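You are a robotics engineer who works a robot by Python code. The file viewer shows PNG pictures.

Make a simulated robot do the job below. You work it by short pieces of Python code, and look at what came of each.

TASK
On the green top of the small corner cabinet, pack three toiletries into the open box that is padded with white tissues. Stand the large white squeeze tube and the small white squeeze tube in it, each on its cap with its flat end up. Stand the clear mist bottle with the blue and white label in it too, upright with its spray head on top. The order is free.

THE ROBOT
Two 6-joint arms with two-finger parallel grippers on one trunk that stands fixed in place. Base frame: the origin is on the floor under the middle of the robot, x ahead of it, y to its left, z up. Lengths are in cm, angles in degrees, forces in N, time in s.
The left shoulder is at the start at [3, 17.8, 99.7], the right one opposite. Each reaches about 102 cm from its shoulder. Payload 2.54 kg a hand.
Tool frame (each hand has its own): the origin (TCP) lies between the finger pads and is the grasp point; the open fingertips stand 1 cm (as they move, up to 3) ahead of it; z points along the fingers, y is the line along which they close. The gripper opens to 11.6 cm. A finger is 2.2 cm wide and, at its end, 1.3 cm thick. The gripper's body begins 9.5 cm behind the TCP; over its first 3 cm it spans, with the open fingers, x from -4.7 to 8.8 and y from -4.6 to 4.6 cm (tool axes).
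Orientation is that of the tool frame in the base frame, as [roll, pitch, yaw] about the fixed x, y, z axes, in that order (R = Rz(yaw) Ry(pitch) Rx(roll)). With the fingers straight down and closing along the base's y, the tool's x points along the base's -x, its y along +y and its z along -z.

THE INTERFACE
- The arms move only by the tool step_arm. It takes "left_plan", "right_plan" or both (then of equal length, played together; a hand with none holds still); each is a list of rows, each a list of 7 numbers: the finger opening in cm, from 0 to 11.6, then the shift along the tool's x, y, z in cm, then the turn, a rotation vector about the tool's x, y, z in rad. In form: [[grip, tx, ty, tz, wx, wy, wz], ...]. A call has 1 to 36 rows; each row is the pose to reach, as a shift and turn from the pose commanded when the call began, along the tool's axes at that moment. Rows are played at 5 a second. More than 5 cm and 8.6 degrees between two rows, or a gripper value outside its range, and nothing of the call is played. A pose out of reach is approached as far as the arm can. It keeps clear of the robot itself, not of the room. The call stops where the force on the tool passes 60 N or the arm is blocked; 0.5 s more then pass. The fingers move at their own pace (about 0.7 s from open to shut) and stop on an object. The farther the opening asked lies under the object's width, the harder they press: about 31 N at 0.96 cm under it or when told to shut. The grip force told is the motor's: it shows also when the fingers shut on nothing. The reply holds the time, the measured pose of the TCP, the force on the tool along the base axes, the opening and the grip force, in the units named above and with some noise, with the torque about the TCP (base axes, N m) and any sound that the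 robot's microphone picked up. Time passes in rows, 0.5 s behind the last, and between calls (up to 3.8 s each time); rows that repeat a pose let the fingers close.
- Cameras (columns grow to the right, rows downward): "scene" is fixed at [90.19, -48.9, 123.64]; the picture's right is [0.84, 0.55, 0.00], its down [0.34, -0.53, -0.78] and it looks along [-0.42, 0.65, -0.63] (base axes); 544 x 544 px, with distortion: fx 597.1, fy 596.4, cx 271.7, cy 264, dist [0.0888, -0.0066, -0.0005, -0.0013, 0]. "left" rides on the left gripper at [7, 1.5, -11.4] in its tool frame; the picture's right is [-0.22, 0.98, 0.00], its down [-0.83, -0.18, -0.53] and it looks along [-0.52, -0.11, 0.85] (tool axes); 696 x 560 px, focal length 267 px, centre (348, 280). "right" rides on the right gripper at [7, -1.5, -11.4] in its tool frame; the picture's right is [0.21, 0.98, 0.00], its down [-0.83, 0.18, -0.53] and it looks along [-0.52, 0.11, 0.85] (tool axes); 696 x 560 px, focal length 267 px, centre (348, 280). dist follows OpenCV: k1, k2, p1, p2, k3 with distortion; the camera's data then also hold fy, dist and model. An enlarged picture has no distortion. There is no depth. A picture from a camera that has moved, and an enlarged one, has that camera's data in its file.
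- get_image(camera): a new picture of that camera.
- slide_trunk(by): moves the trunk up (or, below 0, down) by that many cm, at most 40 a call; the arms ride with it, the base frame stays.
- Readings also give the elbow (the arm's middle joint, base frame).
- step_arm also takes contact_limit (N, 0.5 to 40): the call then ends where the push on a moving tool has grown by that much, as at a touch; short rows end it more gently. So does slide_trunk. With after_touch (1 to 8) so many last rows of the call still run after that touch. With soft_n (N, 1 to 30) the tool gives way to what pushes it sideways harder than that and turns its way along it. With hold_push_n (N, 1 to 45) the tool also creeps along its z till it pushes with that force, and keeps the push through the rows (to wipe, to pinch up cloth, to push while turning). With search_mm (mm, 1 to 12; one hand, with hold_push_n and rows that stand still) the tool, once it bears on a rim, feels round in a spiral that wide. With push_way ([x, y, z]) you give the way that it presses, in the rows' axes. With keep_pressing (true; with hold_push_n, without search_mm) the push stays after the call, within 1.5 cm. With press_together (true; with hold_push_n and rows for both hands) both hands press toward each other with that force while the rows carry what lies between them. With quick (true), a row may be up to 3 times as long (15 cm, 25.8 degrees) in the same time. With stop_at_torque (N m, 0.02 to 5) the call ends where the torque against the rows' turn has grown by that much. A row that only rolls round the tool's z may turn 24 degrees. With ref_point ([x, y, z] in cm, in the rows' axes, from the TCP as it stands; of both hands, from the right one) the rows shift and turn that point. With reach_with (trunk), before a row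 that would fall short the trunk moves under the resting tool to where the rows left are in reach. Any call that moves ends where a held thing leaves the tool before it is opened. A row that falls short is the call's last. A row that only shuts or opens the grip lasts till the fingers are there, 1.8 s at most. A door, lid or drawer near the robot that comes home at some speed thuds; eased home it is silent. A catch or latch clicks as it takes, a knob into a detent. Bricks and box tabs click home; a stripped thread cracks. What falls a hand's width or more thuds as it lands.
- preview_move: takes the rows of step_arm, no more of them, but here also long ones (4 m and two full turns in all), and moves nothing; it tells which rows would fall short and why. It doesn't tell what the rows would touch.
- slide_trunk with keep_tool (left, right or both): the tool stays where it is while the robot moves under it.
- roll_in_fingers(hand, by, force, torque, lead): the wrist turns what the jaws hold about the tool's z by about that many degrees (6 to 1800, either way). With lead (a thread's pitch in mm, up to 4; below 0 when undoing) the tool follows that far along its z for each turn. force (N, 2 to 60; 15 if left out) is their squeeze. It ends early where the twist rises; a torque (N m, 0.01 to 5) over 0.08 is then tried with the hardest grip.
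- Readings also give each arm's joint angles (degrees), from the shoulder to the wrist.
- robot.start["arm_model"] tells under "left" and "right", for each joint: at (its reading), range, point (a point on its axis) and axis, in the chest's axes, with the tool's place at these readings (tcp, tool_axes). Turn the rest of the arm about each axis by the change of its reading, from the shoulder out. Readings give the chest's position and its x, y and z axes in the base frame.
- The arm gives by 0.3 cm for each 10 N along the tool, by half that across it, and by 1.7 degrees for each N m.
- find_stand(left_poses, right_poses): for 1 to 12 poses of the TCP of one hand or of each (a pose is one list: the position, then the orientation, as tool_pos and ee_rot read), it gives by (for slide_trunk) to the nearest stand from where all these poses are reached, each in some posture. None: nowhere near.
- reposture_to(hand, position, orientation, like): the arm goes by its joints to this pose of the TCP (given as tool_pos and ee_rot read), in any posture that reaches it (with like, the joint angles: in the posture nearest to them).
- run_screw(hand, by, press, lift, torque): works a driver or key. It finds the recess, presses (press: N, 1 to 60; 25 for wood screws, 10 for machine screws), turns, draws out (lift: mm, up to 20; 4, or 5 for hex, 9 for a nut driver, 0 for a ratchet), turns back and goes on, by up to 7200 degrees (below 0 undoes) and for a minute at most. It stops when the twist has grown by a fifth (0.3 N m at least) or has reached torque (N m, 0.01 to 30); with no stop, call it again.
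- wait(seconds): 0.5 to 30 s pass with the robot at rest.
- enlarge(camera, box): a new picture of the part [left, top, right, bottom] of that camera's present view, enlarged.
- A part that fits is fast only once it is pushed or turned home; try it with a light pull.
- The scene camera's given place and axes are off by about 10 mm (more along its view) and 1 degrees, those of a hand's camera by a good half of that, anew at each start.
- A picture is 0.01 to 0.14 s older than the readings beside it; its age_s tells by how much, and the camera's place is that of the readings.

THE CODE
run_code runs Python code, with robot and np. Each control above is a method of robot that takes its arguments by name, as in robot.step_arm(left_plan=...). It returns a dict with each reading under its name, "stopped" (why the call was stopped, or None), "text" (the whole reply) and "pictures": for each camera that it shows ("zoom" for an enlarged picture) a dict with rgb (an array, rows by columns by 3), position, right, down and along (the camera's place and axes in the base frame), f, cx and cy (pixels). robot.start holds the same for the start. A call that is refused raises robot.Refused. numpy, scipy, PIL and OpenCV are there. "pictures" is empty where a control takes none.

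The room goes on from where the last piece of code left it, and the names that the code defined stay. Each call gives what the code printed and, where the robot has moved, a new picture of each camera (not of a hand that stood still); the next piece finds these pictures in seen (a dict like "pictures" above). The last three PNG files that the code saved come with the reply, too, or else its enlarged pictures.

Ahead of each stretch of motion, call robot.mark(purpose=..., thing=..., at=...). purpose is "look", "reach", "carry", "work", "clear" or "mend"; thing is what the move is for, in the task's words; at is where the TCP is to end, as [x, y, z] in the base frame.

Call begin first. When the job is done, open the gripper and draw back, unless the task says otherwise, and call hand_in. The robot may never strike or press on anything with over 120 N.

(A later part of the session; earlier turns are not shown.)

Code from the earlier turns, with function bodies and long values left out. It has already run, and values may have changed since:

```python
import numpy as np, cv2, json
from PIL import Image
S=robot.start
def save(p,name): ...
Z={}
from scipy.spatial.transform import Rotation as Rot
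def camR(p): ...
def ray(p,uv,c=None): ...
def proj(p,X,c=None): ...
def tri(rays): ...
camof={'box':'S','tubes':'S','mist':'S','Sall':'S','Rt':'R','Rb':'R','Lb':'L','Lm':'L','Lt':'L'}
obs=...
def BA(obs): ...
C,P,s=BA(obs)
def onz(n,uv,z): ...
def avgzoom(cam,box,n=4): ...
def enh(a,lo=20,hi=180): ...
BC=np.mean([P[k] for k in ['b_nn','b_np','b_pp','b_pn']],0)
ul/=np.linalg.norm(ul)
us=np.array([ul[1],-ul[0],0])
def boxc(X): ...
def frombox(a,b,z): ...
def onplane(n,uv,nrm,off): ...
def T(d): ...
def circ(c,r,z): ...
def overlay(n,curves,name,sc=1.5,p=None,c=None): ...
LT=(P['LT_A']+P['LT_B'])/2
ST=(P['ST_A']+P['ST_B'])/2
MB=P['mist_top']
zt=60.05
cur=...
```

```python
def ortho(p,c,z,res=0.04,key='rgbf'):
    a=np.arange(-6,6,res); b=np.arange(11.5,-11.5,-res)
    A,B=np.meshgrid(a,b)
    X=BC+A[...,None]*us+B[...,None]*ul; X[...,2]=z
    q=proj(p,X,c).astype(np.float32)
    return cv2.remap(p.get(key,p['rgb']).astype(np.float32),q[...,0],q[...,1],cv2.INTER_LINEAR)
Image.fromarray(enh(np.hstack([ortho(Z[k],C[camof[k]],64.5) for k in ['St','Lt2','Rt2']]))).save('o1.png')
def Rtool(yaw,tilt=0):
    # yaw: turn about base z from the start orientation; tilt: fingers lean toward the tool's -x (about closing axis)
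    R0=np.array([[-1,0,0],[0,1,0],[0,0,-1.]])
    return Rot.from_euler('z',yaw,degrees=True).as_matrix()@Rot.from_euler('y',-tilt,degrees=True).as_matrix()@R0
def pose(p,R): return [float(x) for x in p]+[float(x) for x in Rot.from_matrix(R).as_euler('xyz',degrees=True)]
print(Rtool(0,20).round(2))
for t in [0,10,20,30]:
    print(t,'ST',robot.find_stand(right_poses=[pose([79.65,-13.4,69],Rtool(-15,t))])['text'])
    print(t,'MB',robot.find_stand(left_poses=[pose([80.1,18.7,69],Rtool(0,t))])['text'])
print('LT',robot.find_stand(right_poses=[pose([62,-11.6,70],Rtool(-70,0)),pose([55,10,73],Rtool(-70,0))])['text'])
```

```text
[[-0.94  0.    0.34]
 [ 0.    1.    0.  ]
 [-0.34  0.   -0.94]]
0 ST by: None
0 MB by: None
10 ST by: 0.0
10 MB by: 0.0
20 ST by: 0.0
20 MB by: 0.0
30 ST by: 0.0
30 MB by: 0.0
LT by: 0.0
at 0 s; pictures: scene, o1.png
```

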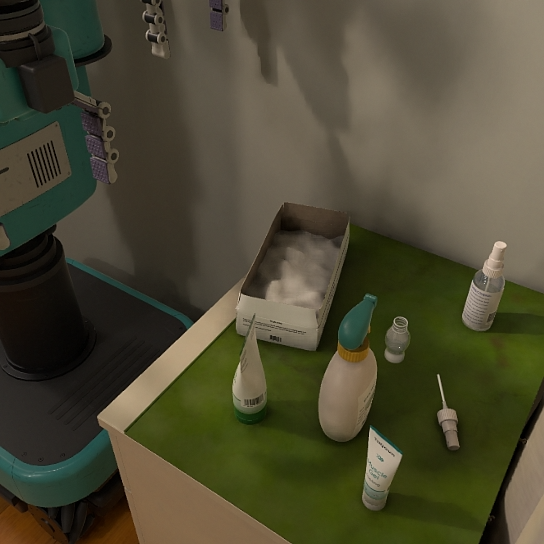

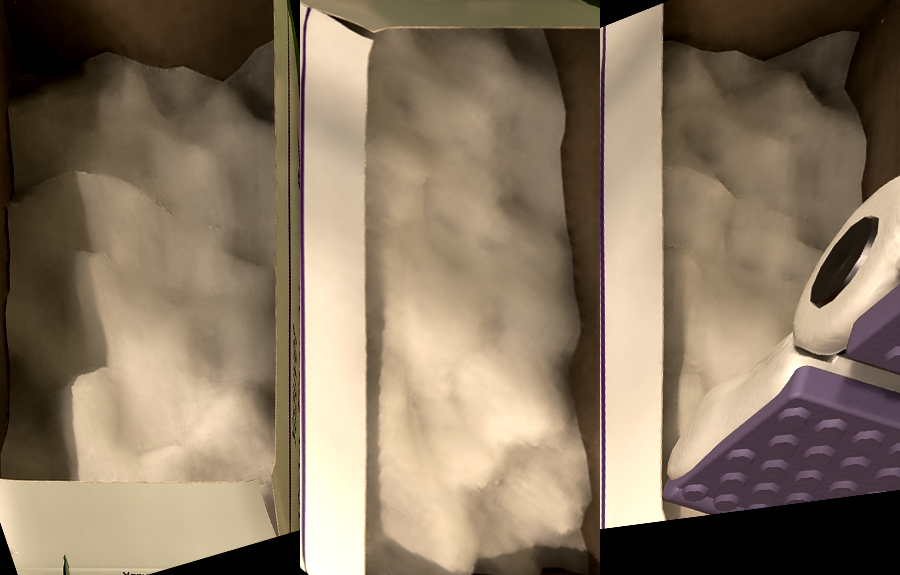

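```python
from scipy.interpolate import PchipInterpolator
from scipy.spatial.transform import Slerp
last=dict(S)
def meas(h,r=None):
    r=r or last
    return np.array(r[h+'_tool_pos'],float),Rot.from_euler('xyz',r[h+'_ee_rot'],degrees=True).as_matrix()
cmd={h:[*meas(h),11.6] for h in ['left','right']}
def path(h,wps,v=3.5,w=7.0,ease=True,n=None,start=None):
    # wps: list of (pos,R,grip); smooth path through them, returns list of (p,R,g)
    W=[tuple(start or cmd[h])]+[(np.array(p,float),R,g) for p,R,g in wps]
    ps=np.array([x[0] for x in W]); Rs=Rot.from_matrix(np.array([x[1] for x in W])); gs=np.array([x[2] for x in W],float)
    d=[max(np.linalg.norm(ps[i+1]-ps[i])/v,np.degrees((Rs[i].inv()*Rs[i+1]).magnitude())/w,1e-3) for i in range(len(W)-1)]
    s=np.r_[0,np.cumsum(d)]; L=s[-1]
    fp=PchipInterpolator(s,ps); fr=Slerp(s,Rs)
    if n is None: n=int(np.ceil(L+(2.5 if ease else 0)))
    if ease:
        k=np.arange(n)+.5; vel=np.minimum(1,np.minimum(k,n-k)/2.5)
    else: vel=np.ones(n)
    t=np.minimum(np.cumsum(vel)/vel.sum()*L,L)
    return [(fp(x),fr(x).as_matrix(),float(np.interp(x,s,gs))) for x in t]
def rows(h,tr):
    p0,R0,_=cmd[h]
    return [[float(g),*map(float,R0.T@(p-p0)),*map(float,Rot.from_matrix(R0.T@R).as_rotvec())] for p,R,g in tr]
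def show(r,hs):
    print('t',r['time_s'],'stopped',r['stopped'])
    for h in hs: print(h,r[h+'_tool_pos'],r[h+'_ee_rot'],'F',r[h+'_wrist_force'],'T',r[h+'_wrist_torque'],'w',r[h+'_width'],'gf',r[h+'_grasp_force'],'q',r[h+'_joint angles'])
def play(trs,verbose=False,**kw):
    global last
    r=robot.step_arm(**{h+'_plan':rows(h,t) for h,t in trs.items()},**kw); last=r
    for h,t in trs.items():
        cmd[h]=[np.array(t[-1][0]),t[-1][1],t[-1][2]]
        if r['stopped']: cmd[h][0]=meas(h)[0]
    if verbose: print(r['text'])
    else: show(r,trs)
    return r
def prev(trs): print(robot.preview_move(**{h+'_plan':rows(h,t) for h,t in trs.items()})['text'])
RL=Rtool(-70,0)
tr=path('right',[([59.5,-12.6,84],Rtool(-60),5.5),([62.0,-11.6,79.0],RL,4.5)])
print(len(tr)); prev({'right':tr})
robot.mark(purpose='reach',thing='large white squeeze tube',at=[62.0,-11.6,71.5])
r=play({'right':tr},verbose=True)
```

```text
13
every row is in reach
time_s: 3.8
left_tool_pos: [30.85, 19.27, 90.48]
left_ee_rot: [-179.9, -0.2, 180.0]
left_wrist_force: [0.3, 0.2, 0.9]
left_wrist_torque: [0.01, 0.0, 0.01]
left_width: 11.56
left_grasp_force: 0.0
left_joint angles: [2.9, -14.8, 0.0, 125.0, 0.0, 90.0, -2.9]
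left_elbow: [-5.7, 17.36, 133.74]
right_tool_pos: [62.08, -11.5, 79.13]
right_ee_rot: [179.8, 0.0, 109.9]
right_wrist_force: [0.7, 0.6, 0.0]
right_wrist_torque: [0.0, 0.0, 0.02]
right_width: 4.63
right_grasp_force: 0.1
right_joint angles: [-6.0, 43.6, 0.0, 130.9, 0.0, 89.7, 76.2]
right_elbow: [27.46, -15.39, 125.41]
right joints allow a turn about the tool's z of: [90.0, -240.0]
trunk travel left (down, up): [-4.5, 49.5]
chest position: [0.25, 0.03, 99.65]
chest axes: [[1.0, 0.0, -0.0024], [0.0, 1.0, -0.0002], [0.0024, 0.0002, 1.0]]
at 4 s; pictures: scene, right
```

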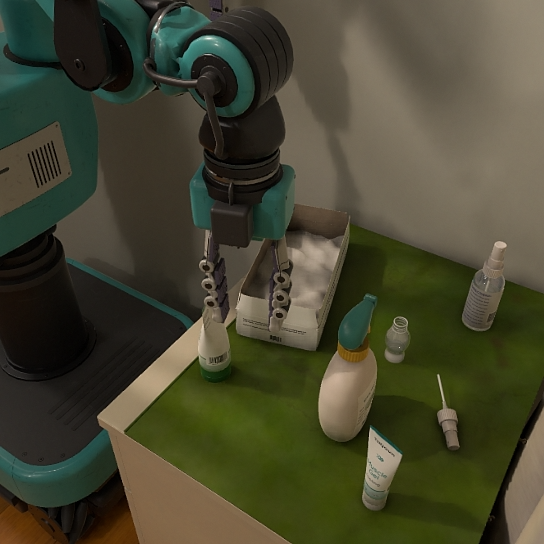

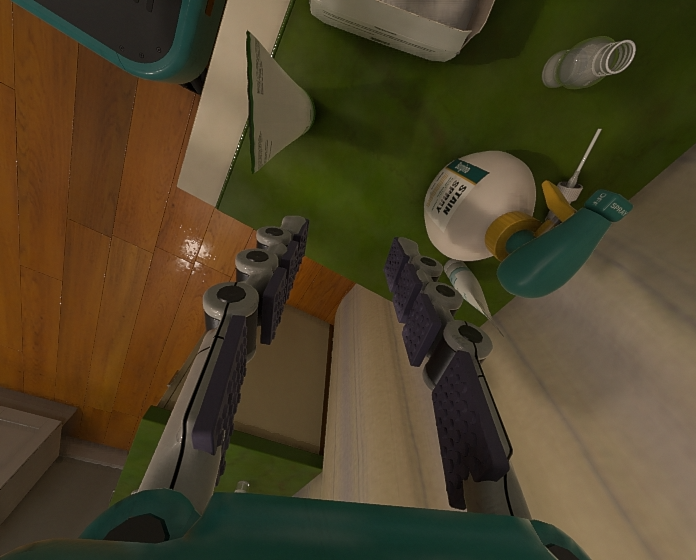

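```python
Z['S2']=robot.enlarge(camera='scene',box=[170,260,310,400])['pictures']['zoom']; camof['S2']='S'
Z['R2']=robot.enlarge(camera='right',box=[190,15,390,185])['pictures']['zoom']; camof['R2']='R'
Z['R2f']=seen['right']; camof['R2f']='R'
def cross(X,s=.3): X=np.array(X); return [X+[s,0,0],X-[s,0,0],X,X+[0,s,0],X-[0,s,0]]
pr,Rr=meas('right')
overlay('R2f',[cross(P[k]) for k in P]+[circ(LT,2,zt),circ(ST,1.3,zt)]+[[pr+Rr@[x,y,z] for x,z in [(1.1,0),(1.1,2),(-1.1,2),(-1.1,0),(1.1,0)]] for y in (-2.3,2.3)],'o1.png')
Image.fromarray(Z['S2']['rgb']).save('o2.png');Image.fromarray(Z['R2']['rgb']).save('o3.png')
```

```text
at 4 s; pictures: o1.png, o2.png, o3.png
```

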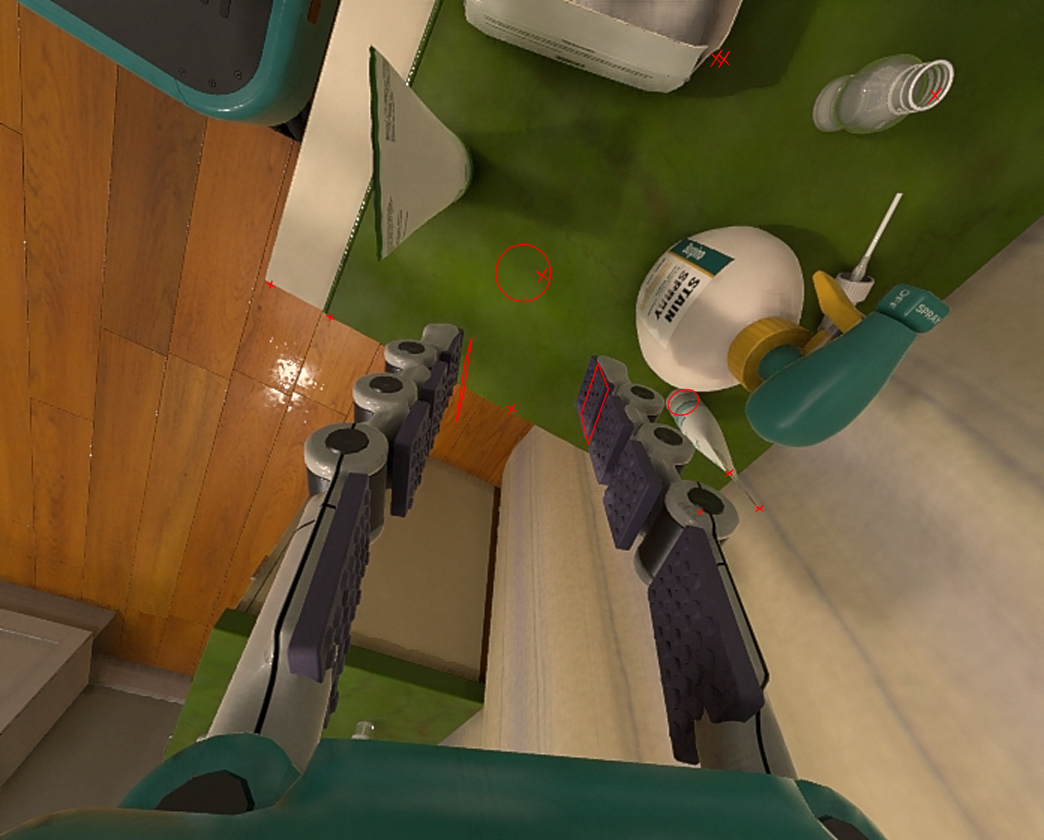

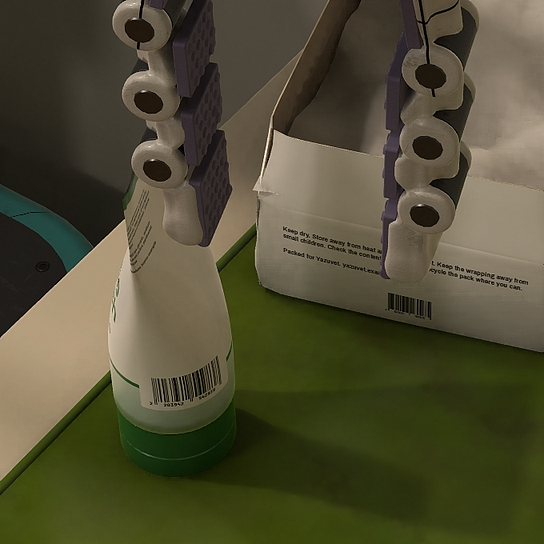

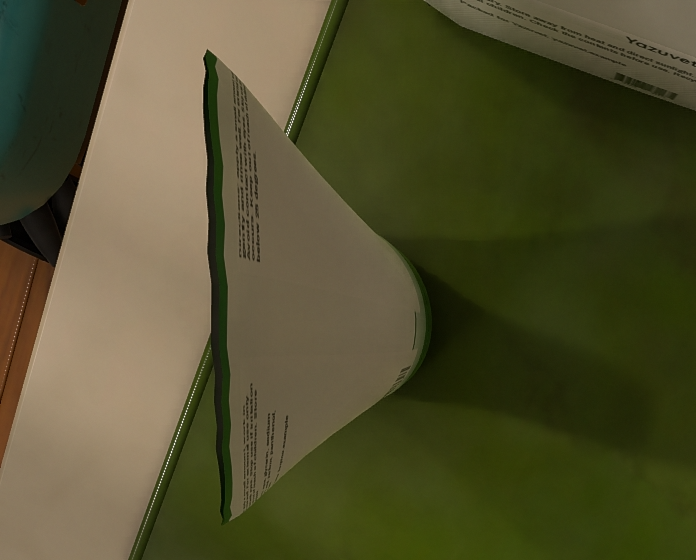

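```python
obs['cab']['R2f']=(266/1.5,281/1.5)
obs['grn']['R2f']=(326/1.5,314/1.5)
obs['sb_mouth']['R2f']=(931/1.5,86/1.5)
obs['ST_A']['R2f']=(726/1.5,469/1.5)
obs['b_pn2']['R2f']=(706/1.5,47/1.5)
C,P,s=BA(obs)
for k,c in C.items(): print(k,c[:3].round(2),np.degrees(c[3:]).round(2))
for k in P: print(k,P[k].round(2),{n:(proj(Z[n],P[k],C[camof[n]])-uv).round(1).tolist() for n,uv in obs[k].items()})
ztop=(P['LT_A'][2]+P['LT_B'][2])/2; zt=P['grn'][2]
A=onz('R2',(223,523),ztop);B=onz('R2',(207,50),ztop); LT=(A+B)/2
print(A,B,LT,np.linalg.norm(A-B),np.linalg.norm(P['LT_A']-P['LT_B']),np.degrees(np.arctan2(*(B-A)[1::-1])))
def ell(c,a,b,ang,z):
    t=np.linspace(0,2*np.pi,50); u=np.array([np.cos(np.radians(ang)),np.sin(np.radians(ang)),0]); v=np.array([-u[1],u[0],0])
    return np.array([c[0],c[1],z])+np.outer(a*np.cos(t),u)+np.outer(b*np.sin(t),v)
ang=np.degrees(np.arctan2(*(B-A)[1::-1]))
def tubem(c,ang): return [circ(c,1.95,zt),circ(c,2.0,zt+2)]+[ell(c,a,b,ang,ztop-d) for d,a,b in [(0,3.13,.08),(2,3.0,.45),(4,2.8,.9),(6,2.55,1.35),(8,2.3,1.7)]]
overlay('S2',tubem(LT,ang),'o1.png'); overlay('R2',tubem(LT,ang),'o2.png')
overlay('Sc',tubem((P['LT_A']+P['LT_B'])/2,110),'o3.png',sc=4); Image.open('o3.png').crop((1450,100,2176,1420)).save('o3.png')
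```

```text
S [-0.32 -0.07  2.95] [-1.25 -0.32 -0.26]
R [0.22 0.58 0.41] [ 0.01 -0.36  0.21]
L [ 0.09 -0.2  -0.34] [ 0.14  0.04 -0.35]
LT_A [ 62.93 -14.24  74.21] {'Rt': [-1.0, 0.1], 'Lt': [0.7, -0.3], 'tubes': [-0.2, -3.2]}
LT_B [60.79 -8.41 74.35] {'Rt': [-0.2, -0.0], 'Lt': [0.1, -0.0], 'tubes': [0.0, -0.5]}
ST_A [ 77.47 -12.57  71.45] {'Rt': [0.9, 0.4], 'tubes': [0.1, 0.8], 'R2f': [-0.1, 0.0]}
ST_B [ 81.36 -13.65  71.53] {'Rt': [0.0, 0.0], 'tubes': [-0.0, 0.0]}
mist_top [79.77 18.73 74.42] {'mist': [-0.7, 0.2], 'Lm': [0.1, -0.8], 'Rb': [-0.1, 0.5]}
b_nn [53.27 -1.2  67.91] {'box': [-0.3, -0.2], 'Lb': [-0.1, -1.0], 'Rb': [-0.1, 0.0], 'Lt': [0.2, 0.9]}
b_np [46.94 19.45 68.1 ] {'box': [0.1, 2.1], 'Lb': [-0.4, -0.7], 'Rb': [0.2, 0.5]}
b_pp [57.14 22.43 68.02] {'box': [0.5, -1.8], 'Lb': [0.2, 0.5], 'Rb': [-0.2, -0.5]}
b_pn [63.52  1.93 67.88] {'box': [-0.2, 0.1], 'Lb': [0.2, -0.1], 'Lt': [-0.1, 0.2]}
b_pn2 [63.08  1.75 67.94] {'box': [-0.3, -0.3], 'Lb': [-0.2, 0.6], 'Lt': [-0.3, 1.0], 'Rb': [-0.4, -4.4], 'Rt': [0.9, -6.5], 'R2f': [0.2, 0.0]}
sb_mouth [72.83  6.45 67.08] {'tubes': [-0.3, 0.7], 'Rt': [-0.2, 0.6], 'Lm': [0.4, 0.4], 'Rb': [0.8, -0.3], 'R2f': [-0.0, 0.0]}
cab [ 46.49 -21.89  59.98] {'Rc': [-0.2, 1.6], 'Sc': [-0.1, 0.8], 'Lc': [-0.7, -0.6], 'R2f': [-0.0, -0.1]}
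grn [ 51.05 -21.9   60.19] {'Rc': [-0.2, 0.2], 'Sc': [1.1, 0.3], 'Lc': [-0.0, -0.3], 'R2f': [-0.1, -0.0]}
grn_pn [ 90.3  -21.95  60.25] {'Rt': [-0.0, -0.1], 'Lt': [0.1, 0.2]}
[ 55.68961391 -11.36996566  74.28067759] [53.28181094 -5.6844701  74.28067759] [54.48571242 -8.52721788 74.28067759] 6.174331940192205 6.211651815777968 112.95262007306756
at 4 s; pictures: o1.png, o2.png, o3.png
```

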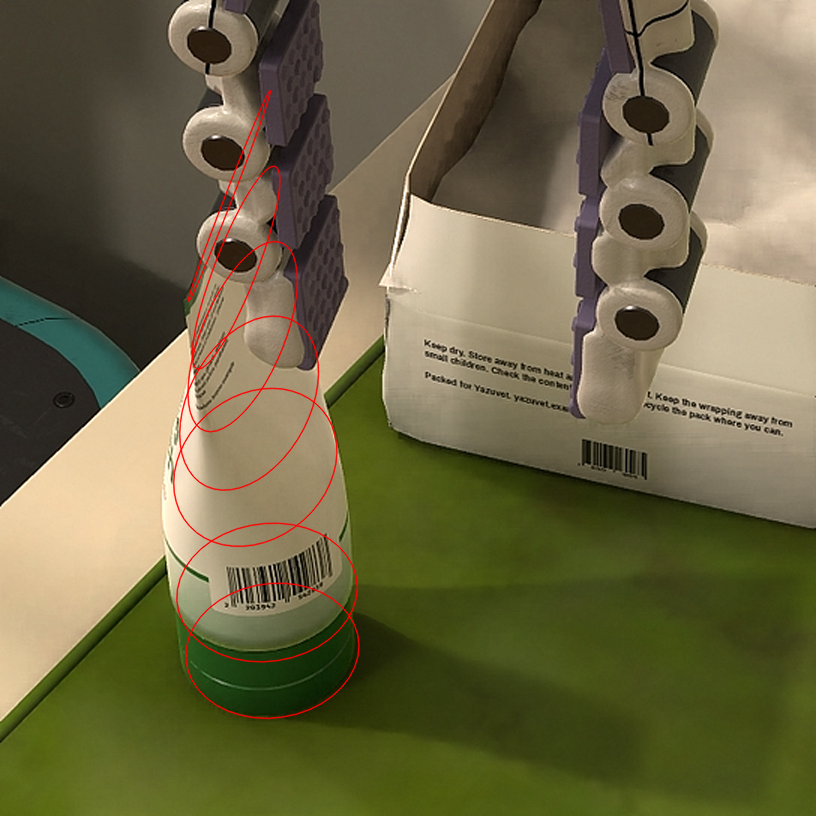

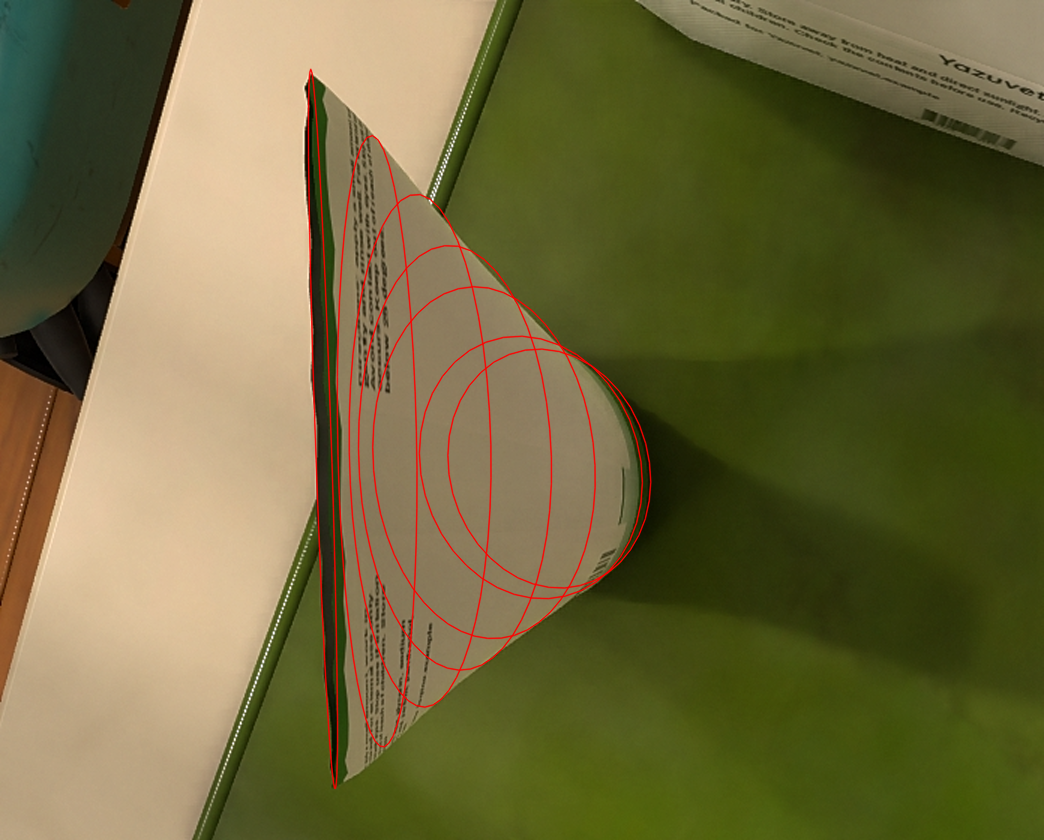

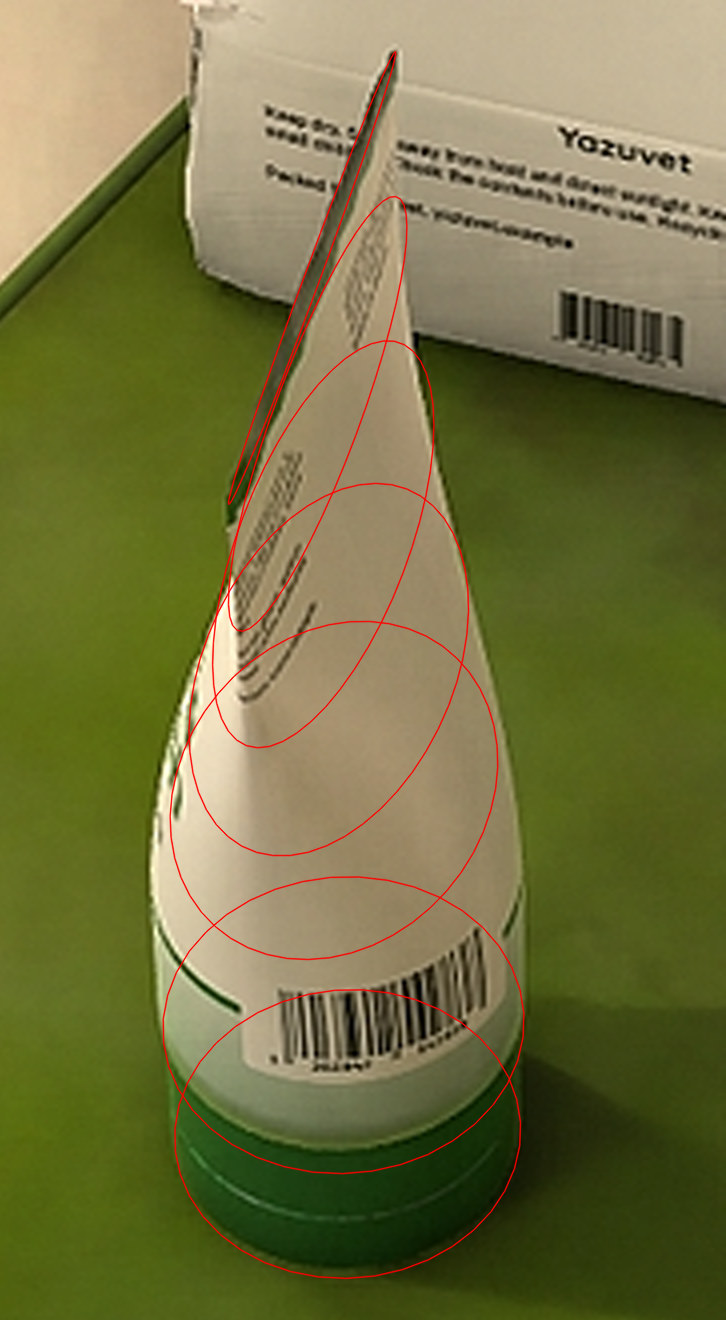

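```python
BC=np.mean([P[k] for k in ['b_nn','b_np','b_pp','b_pn']],0)
RL=Rtool(-67,0); LT=np.array([54.43,-8.57,ztop])
tr=path('right',[([55.0,-8.8,78.8],RL,4.5),([LT[0],LT[1],76.5],RL,4.5),([LT[0],LT[1],71.0],RL,4.5)],v=2.2)
print(len(tr)); prev({'right':tr})
robot.mark(purpose='reach',thing='large white squeeze tube',at=[LT[0],LT[1],71.0])
r=play({'right':tr})
Z['S3']=robot.enlarge(camera='scene',box=[150,250,300,400])['pictures']['zoom']; camof['S3']='S'
Z['R3']=robot.enlarge(camera='right',box=[240,170,460,400])['pictures']['zoom']; camof['R3']='R'
```

```text
10
every row is in reach
t 6.2 stopped None
right [54.36, -8.74, 71.28] [179.7, 0.2, 112.7] F [0.3, -0.1, 0.0] T [0.0, -0.01, 0.03] w 4.63 gf 0.0 q [-10.1, 45.9, 0.0, 149.9, -0.2, 89.4, 77.4]
at 6 s; pictures: scene, right, 043_zoom.png, 044_zoom.png
```

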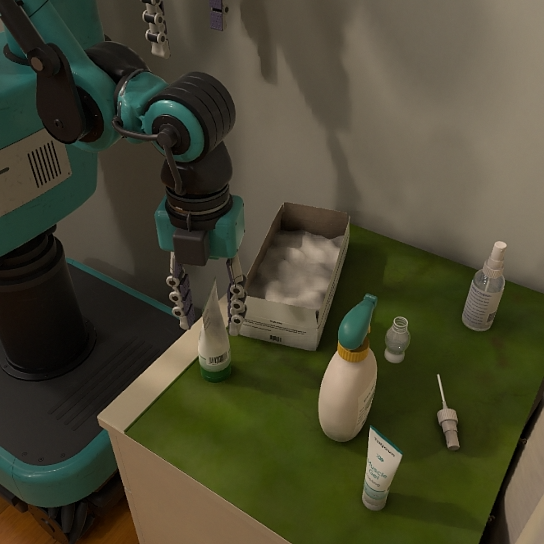

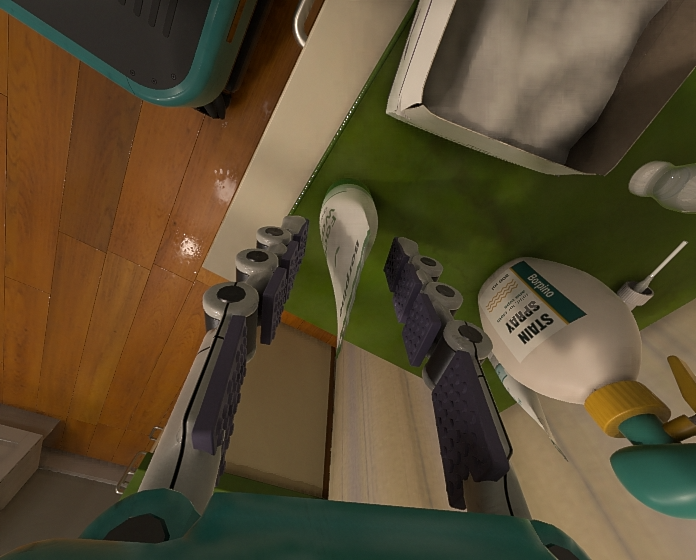

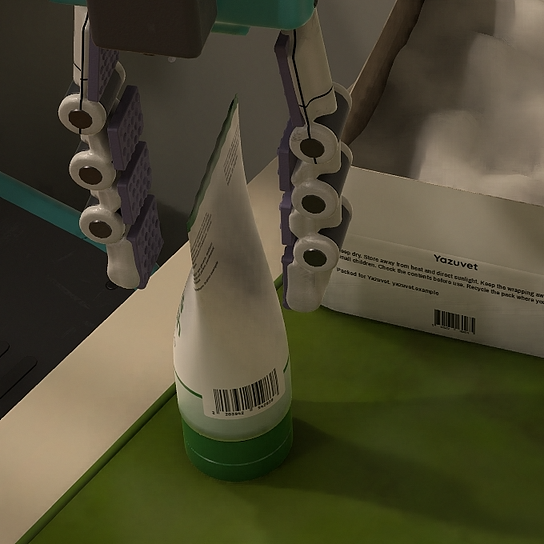

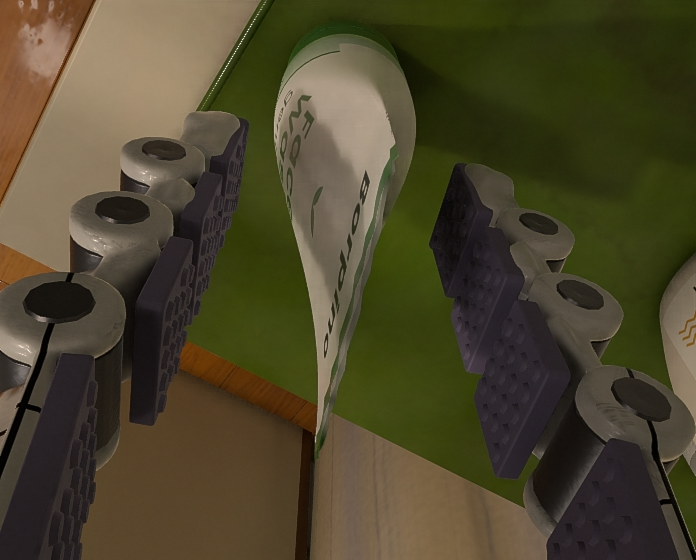

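```python
Z['R3f']=seen['right']; camof['R3f']='R'
Z['R3b']=avgzoom('right',[380,0,696,200]); camof['R3b']='R'
def grip(h,gs,**kw):
    p,R,_=cmd[h]; return play({h:[(p,R,g) for g in gs]},**kw)
r=grip('right',[3.0,2.0,2.0])
Z['S4']=robot.enlarge(camera='scene',box=[150,250,300,400])['pictures']['zoom']; camof['S4']='S'
Z['R4']=robot.enlarge(camera='right',box=[240,170,460,400])['pictures']['zoom']; camof['R4']='R'
save(Z['S4'],'o1.png');save(Z['R4'],'o2.png')
```

```text
t 7.8 stopped None
right [54.37, -8.68, 71.26] [179.7, 0.2, 112.7] F [0.1, 0.4, -1.1] T [0.01, -0.01, 0.0] w 2.1 gf 3.3 q [-10.1, 46.0, 0.0, 149.8, -0.2, 89.6, 77.4]
at 8 s; pictures: scene, right, o1.png, o2.png
```

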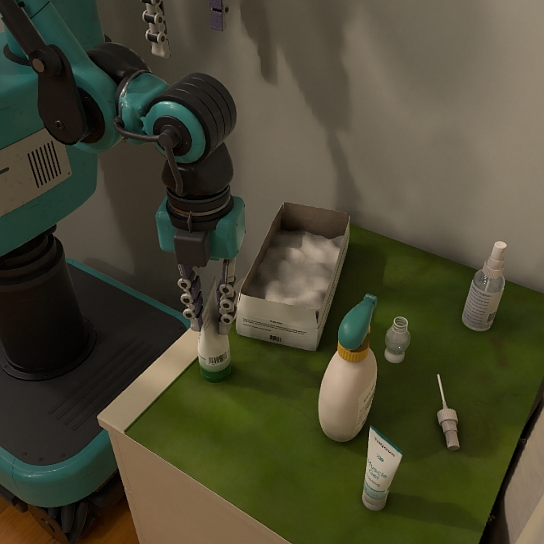

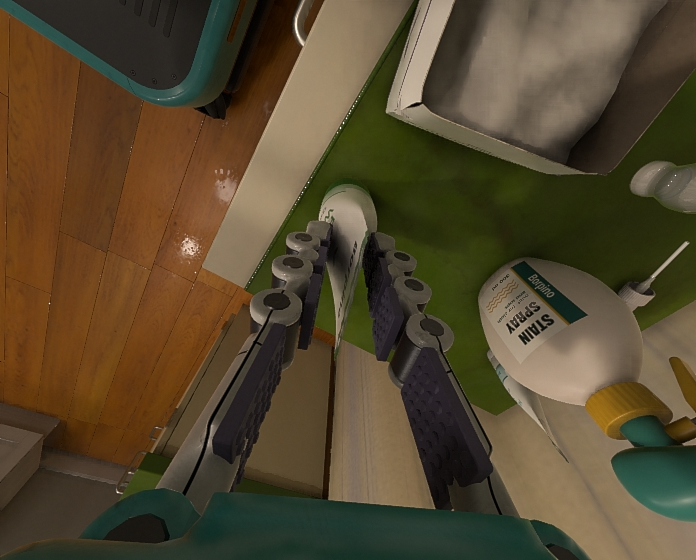

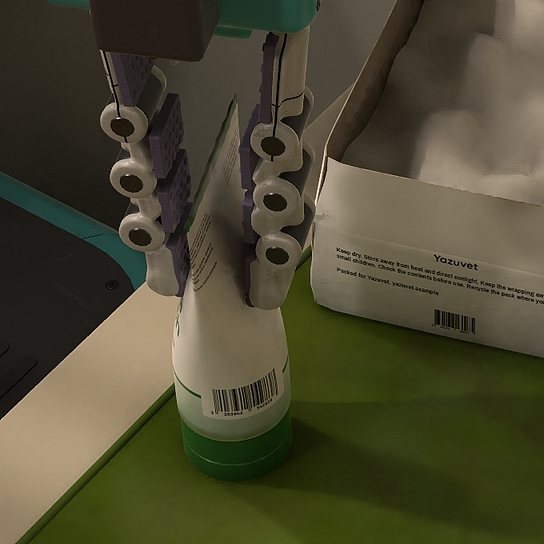

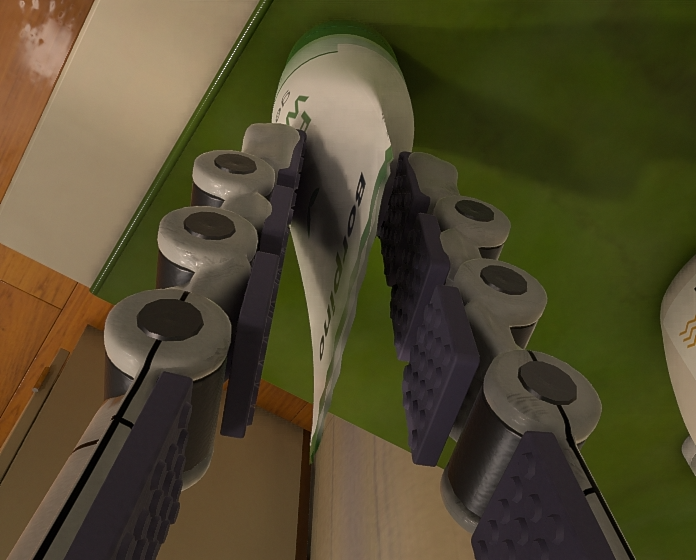

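```python
from scipy import ndimage as ndi
import scipy.sparse as sp, scipy.sparse.linalg as spl
res=0.125
ga=np.arange(-5.25,5.26,res); gb=np.arange(10.75,-10.76,-res); GA,GB=np.meshgrid(ga,gb)
def gridX(H):
    X=BC+GA[...,None]*us+GB[...,None]*ul; X[...,2]=H; return X
masks={}
m=np.ones(Z['Rt2']['rgb'].shape[:2],np.uint8)
cv2.fillPoly(m,[(np.array([(0,300),(150,305),(250,365),(320,480),(480,510),(570,610),(560,700),(600,840),(0,840)])/1.5).astype(np.int32)],0); masks['Rt2']=m
def prep(k):
    p=Z[k]; g=np.log(np.asarray(p.get('rgbf',p['rgb']),np.float32).mean(2)+8)
    d=np.linalg.norm(p['position']-BC)+3
    return cv2.GaussianBlur(g,(0,0),max(.7,p['f']/d*0.07))
def samp(k,H,G):
    p=Z[k]; X=gridX(H); q=proj(p,X,C[camof[k]]).astype(np.float32)
    I=cv2.remap(G[k],q[...,0],q[...,1],cv2.INTER_LINEAR,borderMode=cv2.BORDER_REPLICATE)
    o=ray(p,(0,0),C[camof[k]])[0]; t=(68.0-X[...,2])/(o[2]-X[...,2]); Y=X+(o-X)*t[...,None]-BC
    v=(np.abs(Y@us)<4.9)&(np.abs(Y@ul)<10.3)
    mk=masks.get(k,np.ones(G[k].shape,np.uint8))
    v&=cv2.remap(mk,q[...,0],q[...,1],cv2.INTER_NEAREST)>0
    return I,v.astype(np.float32)
def recon(views,H=None,lam=1.0):
    G={k:prep(k) for k in views}
    if H is None: H=64.6-0.1*GB
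    n0,n1=GA.shape
    D2=lambda n: sp.diags([1,-2,1],[0,1,2],shape=(n-2,n)); D1=lambda n: sp.diags([-1,1],[0,1],shape=(n-1,n))
    Lx=sp.vstack([sp.kron(D2(n0),sp.eye(n1)),sp.kron(sp.eye(n0),D2(n1)),1.41*sp.kron(D1(n0),D1(n1))]); LL=(Lx.T@Lx).tocsc()
    for sg,lm in [(4,30),(3,10),(2,3),(1.2,1),(0.8,.5)]:
        for it in range(5):
            S0={k:samp(k,H,G) for k in views}; Sp={k:samp(k,H+.05,G)[0] for k in views}
            a=np.zeros(H.shape);b=np.zeros(H.shape);cnt=np.zeros(H.shape);E=0
            for i,k in enumerate(views):
                for j in views[i+1:]:
                    v=S0[k][1]*S0[j][1]
                    if v.sum()<300: continue
                    def bp(I): 
                        f=lambda s: ndi.gaussian_filter(I*v,s)/(ndi.gaussian_filter(v,s)+1e-6)
                        return f(sg)-f(12)
                    x,y=bp(S0[k][0]),bp(S0[j][0]); sx,sy=x[v>0].std(),y[v>0].std(); g=np.sqrt(sx/sy)
                    e=x/g-y*g; J=((bp(Sp[k])/g-bp(Sp[j])*g)-e)/.05
                    w=v/(1+(e/.03)**2); a+=w*J*J; b+=w*J*e; cnt+=v; E+=(np.abs(e)*v).sum()
            A=sp.diags(a.ravel()+2e-4)+lam*lm*LL
            H=H+np.clip(spl.spsolve(A.tocsc(),-b.ravel()-lam*lm*LL@H.ravel()).reshape(H.shape),-.3,.3)
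        print(sg,E/cnt.sum())
    return H,cnt,S0
def showH(H,cnt,S0,name='o1.png'):
    col=cv2.applyColorMap(np.clip((H-62)/5*255,0,255).astype(np.uint8),cv2.COLORMAP_JET)[...,::-1].copy(); col[cnt==0]//=3
    col=cv2.resize(col,None,fx=4,fy=4,interpolation=cv2.INTER_NEAREST)
    for i in range(6,H.shape[0],16):
        for j in range(2,H.shape[1]-6,12): cv2.putText(col,'%.1f'%(H[i,j+4]-60),(j*4,i*4+4),0,.4,(0,0,0),1,cv2.LINE_AA)
    ims=[cv2.resize(np.repeat(np.clip(np.exp(I)*v*1.5,0,255).astype(np.uint8)[...,None],3,2),None,fx=4,fy=4) for I,v in S0.values()]
    Image.fromarray(np.hstack([col]+ims)).save(name)
H,cnt,S0=recon(['St','Lt2','Rt2','R3b']); showH(H,cnt,S0)
```

```text
4 0.01936151072818367
3 0.01965802001953125
2 0.020489258653985744
1.2 0.021180155271781152
0.8 0.020992867870603112
at 8 s; pictures: o1.png
```

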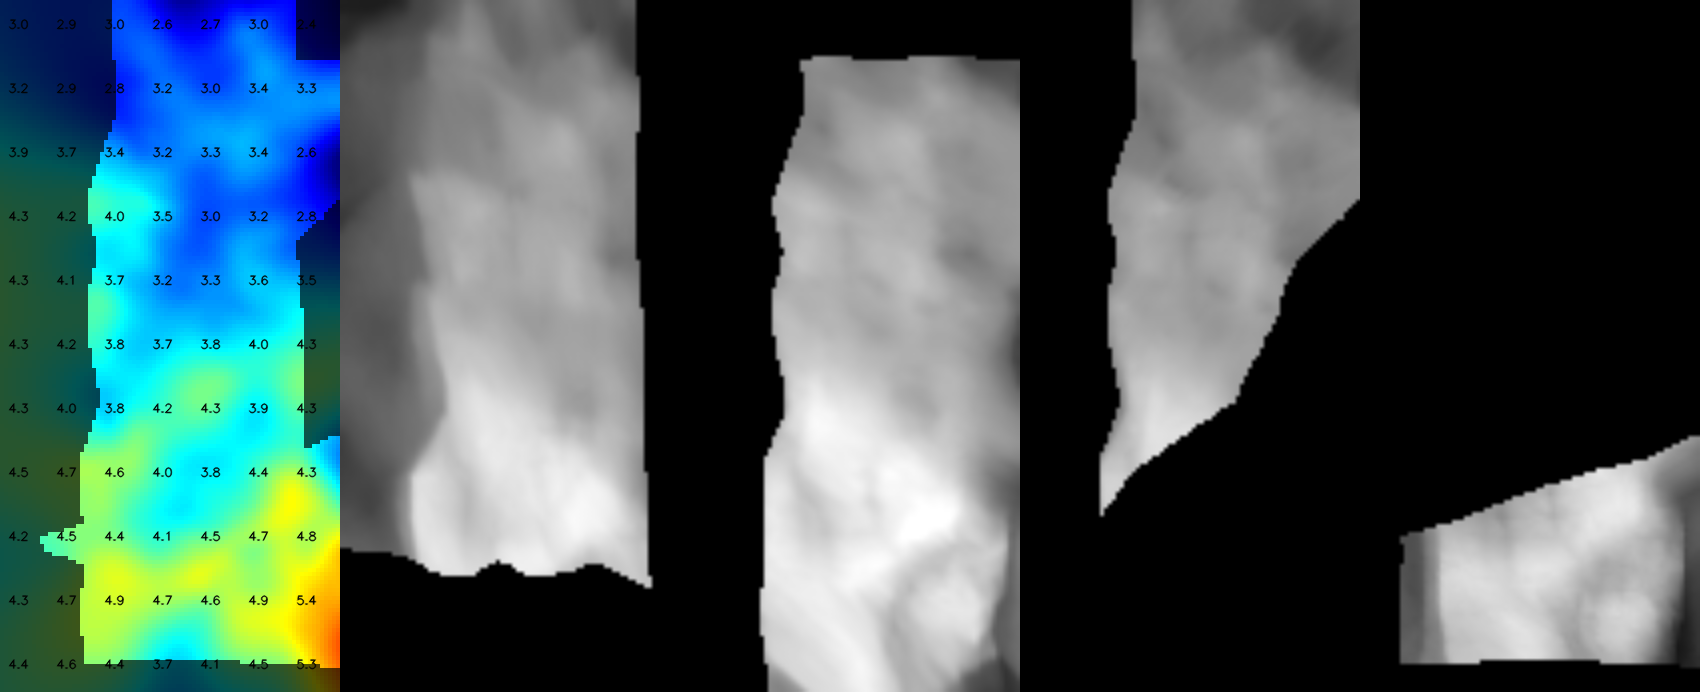

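```python
PL=frombox(0,-5.5,75.5); print(PL)
RL2=Rtool(17,0)
p0,R0,_=cmd['right']
g=1.5
tr=[(p0,R0,g)]+path('right',[([LT[0],LT[1],74.0],RL,g),([54.7,-7.0,80.0],Rtool(-45),g),([56.0,0.5,81.8],Rtool(-10),g),([PL[0],PL[1]-.3,80.8],Rtool(12),g),([PL[0],PL[1],77.8],RL2,g)],v=2.8,start=(p0,R0,g))
print(len(tr)); prev({'right':tr})
robot.mark(purpose='carry',thing='large white squeeze tube',at=PL.tolist())
r=play({'right':tr})
Z['S5']=robot.enlarge(camera='scene',box=[210,170,380,340])['pictures']['zoom']; camof['S5']='S'
Z['R5']=robot.enlarge(camera='right',box=[240,170,460,400])['pictures']['zoom']; camof['R5']='R'
```

```text
[56.83156183  5.39729206 75.5       ]
17
every row is in reach
t 11.9 stopped None
right [56.85, 5.5, 78.07] [-179.9, 0.1, -163.3] F [-0.2, -0.1, -1.4] T [-0.01, 0.0, -0.03] w 2.1 gf 17.0 q [-23.5, 44.1, 0.0, 133.2, -0.1, 89.8, 6.8]
at 12 s; pictures: scene, right, 056_zoom.png, 057_zoom.png
```

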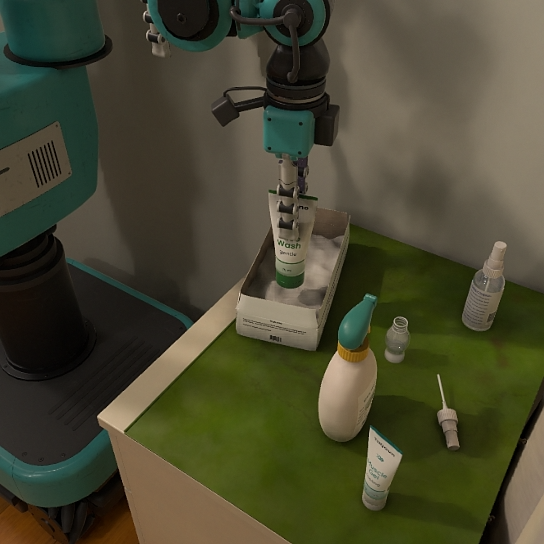

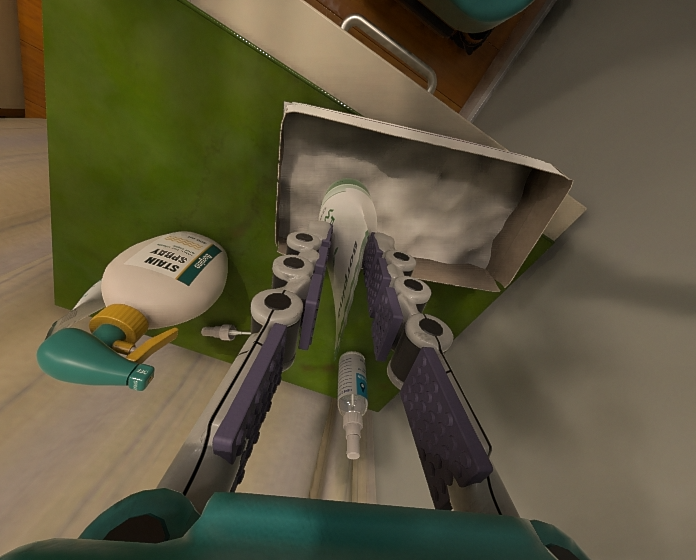

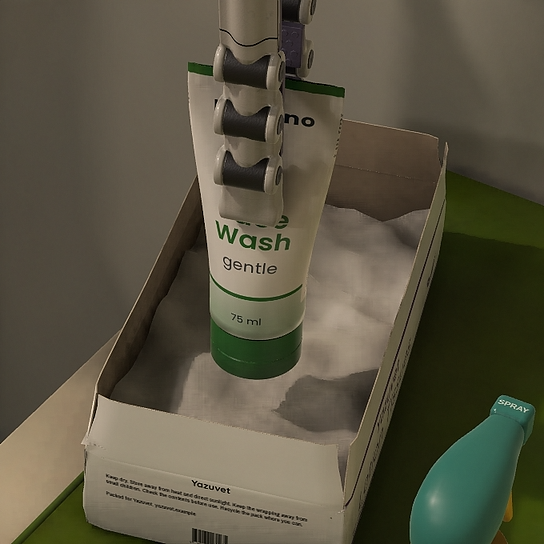

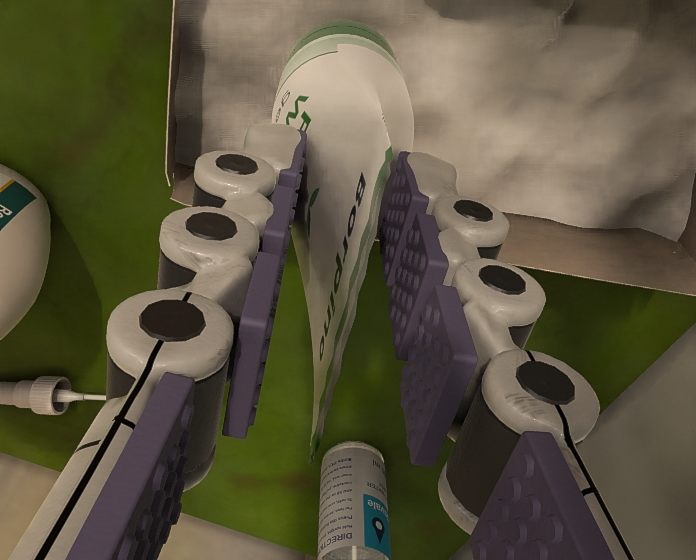

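```python
Z['R5f']=seen['right']; camof['R5f']='R'
Z['R5b']=avgzoom('right',[270,90,590,310]); camof['R5b']='R'
Z['R5m']=robot.enlarge(camera='right',box=[280,340,420,470])['pictures']['zoom']; camof['R5m']='R'
Z['R5s']=robot.enlarge(camera='right',box=[20,220,250,400])['pictures']['zoom']; camof['R5s']='R'
p0,R0,g=cmd['right']
dz=np.cumsum([.5,.5,.4]+[.25]*20)
r=play({'right':[(p0-[0,0,d],R0,g) for d in dz]},verbose=True,contact_limit=2.0)
Z['S6']=robot.enlarge(camera='scene',box=[210,170,380,340])['pictures']['zoom']; camof['S6']='S'
Z['R6']=robot.enlarge(camera='right',box=[240,170,460,400])['pictures']['zoom']; camof['R6']='R'
save(Z['S6'],'o1.png');save(Z['R6'],'o2.png')
```

```text
time_s: 17.4
left_tool_pos: [30.93, 19.26, 90.29]
left_ee_rot: [-179.9, -0.2, 180.0]
left_wrist_force: [-0.2, -0.3, 0.2]
left_wrist_torque: [-0.03, -0.01, 0.05]
left_width: 11.56
left_grasp_force: 0.0
left_joint angles: [2.9, -14.7, 0.0, 125.1, 0.0, 90.0, -3.0]
left_elbow: [-5.7, 17.36, 133.74]
right_tool_pos: [56.89, 5.38, 71.78]
right_ee_rot: [-179.9, 0.1, -163.4]
right_wrist_force: [0.6, 0.0, -1.2]
right_wrist_torque: [-0.02, 0.0, 0.0]
right_width: 2.1
right_grasp_force: 17.4
right_joint angles: [-23.4, 51.6, 0.0, 140.5, -0.1, 89.9, 6.8]
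right_elbow: [28.26, -6.83, 121.63]
right joints allow a turn about the tool's z of: [160.0, -170.0]
trunk travel left (down, up): [-4.5, 49.5]
chest position: [0.22, 0.11, 99.63]
chest axes: [[1.0, 0.0, -0.0024], [0.0, 1.0, -0.0008], [0.0024, 0.0008, 1.0]]
stopped in row 23 (right hand): the force on the tool changed by as much as was asked; the commanded pose now lies on the row's line, as far along as the tool got
at 17 s; pictures: scene, right, o1.png, o2.png
```

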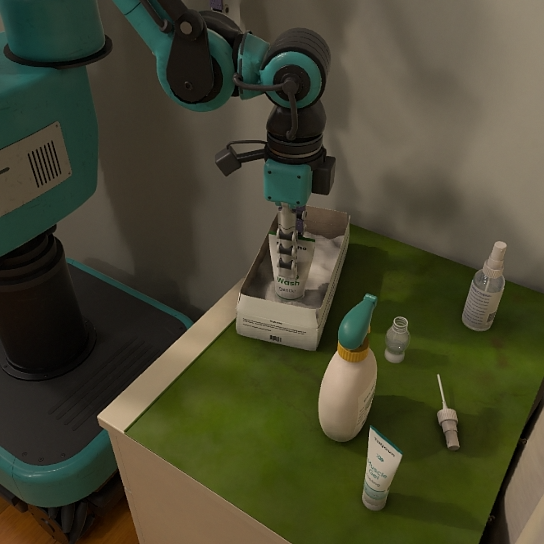

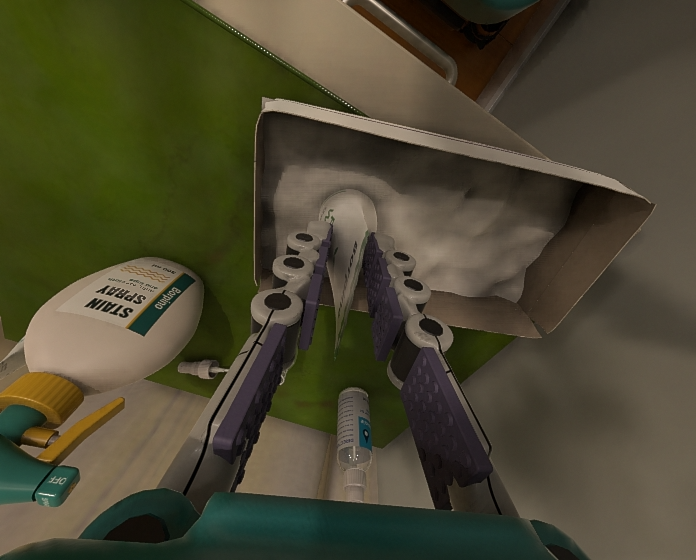

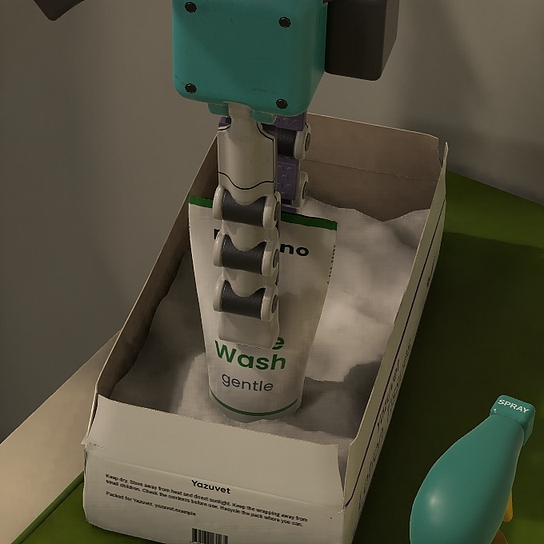

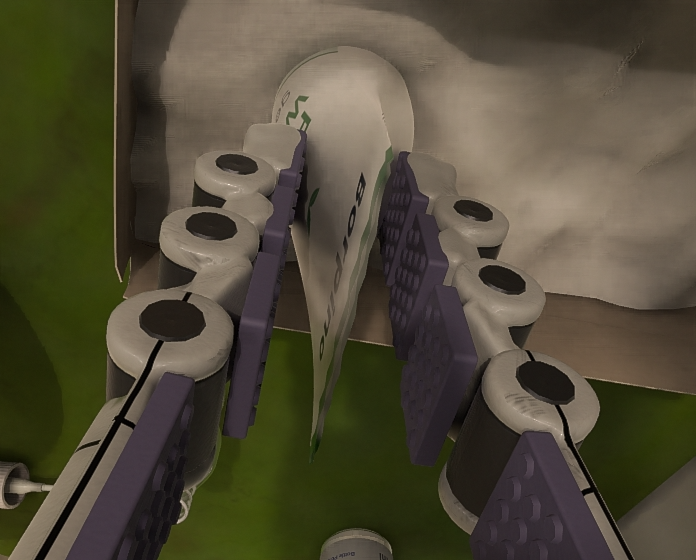

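```python
robot.mark(purpose='clear',thing='large white squeeze tube',at=[56.9,5.4,81.0])
r=grip('right',[2.4,3.8])
Z['S7']=robot.enlarge(camera='scene',box=[210,170,380,340])['pictures']['zoom']; camof['S7']='S'
Z['R7']=robot.enlarge(camera='right',box=[240,170,460,400])['pictures']['zoom']; camof['R7']='R'
save(Z['S7'],'o1.png');save(Z['R7'],'o2.png');save(Z['R5s'],'o3.png')
```

```text
t 18.4 stopped None
right [56.87, 5.38, 71.75] [-179.8, -0.1, -162.9] F [0.5, -0.6, 0.4] T [0.01, -0.03, 0.02] w 3.85 gf 0.1 q [-23.4, 51.7, 0.0, 140.5, -0.2, 89.9, 6.3]
at 18 s; pictures: scene, right, o1.png, o2.png, o3.png
```

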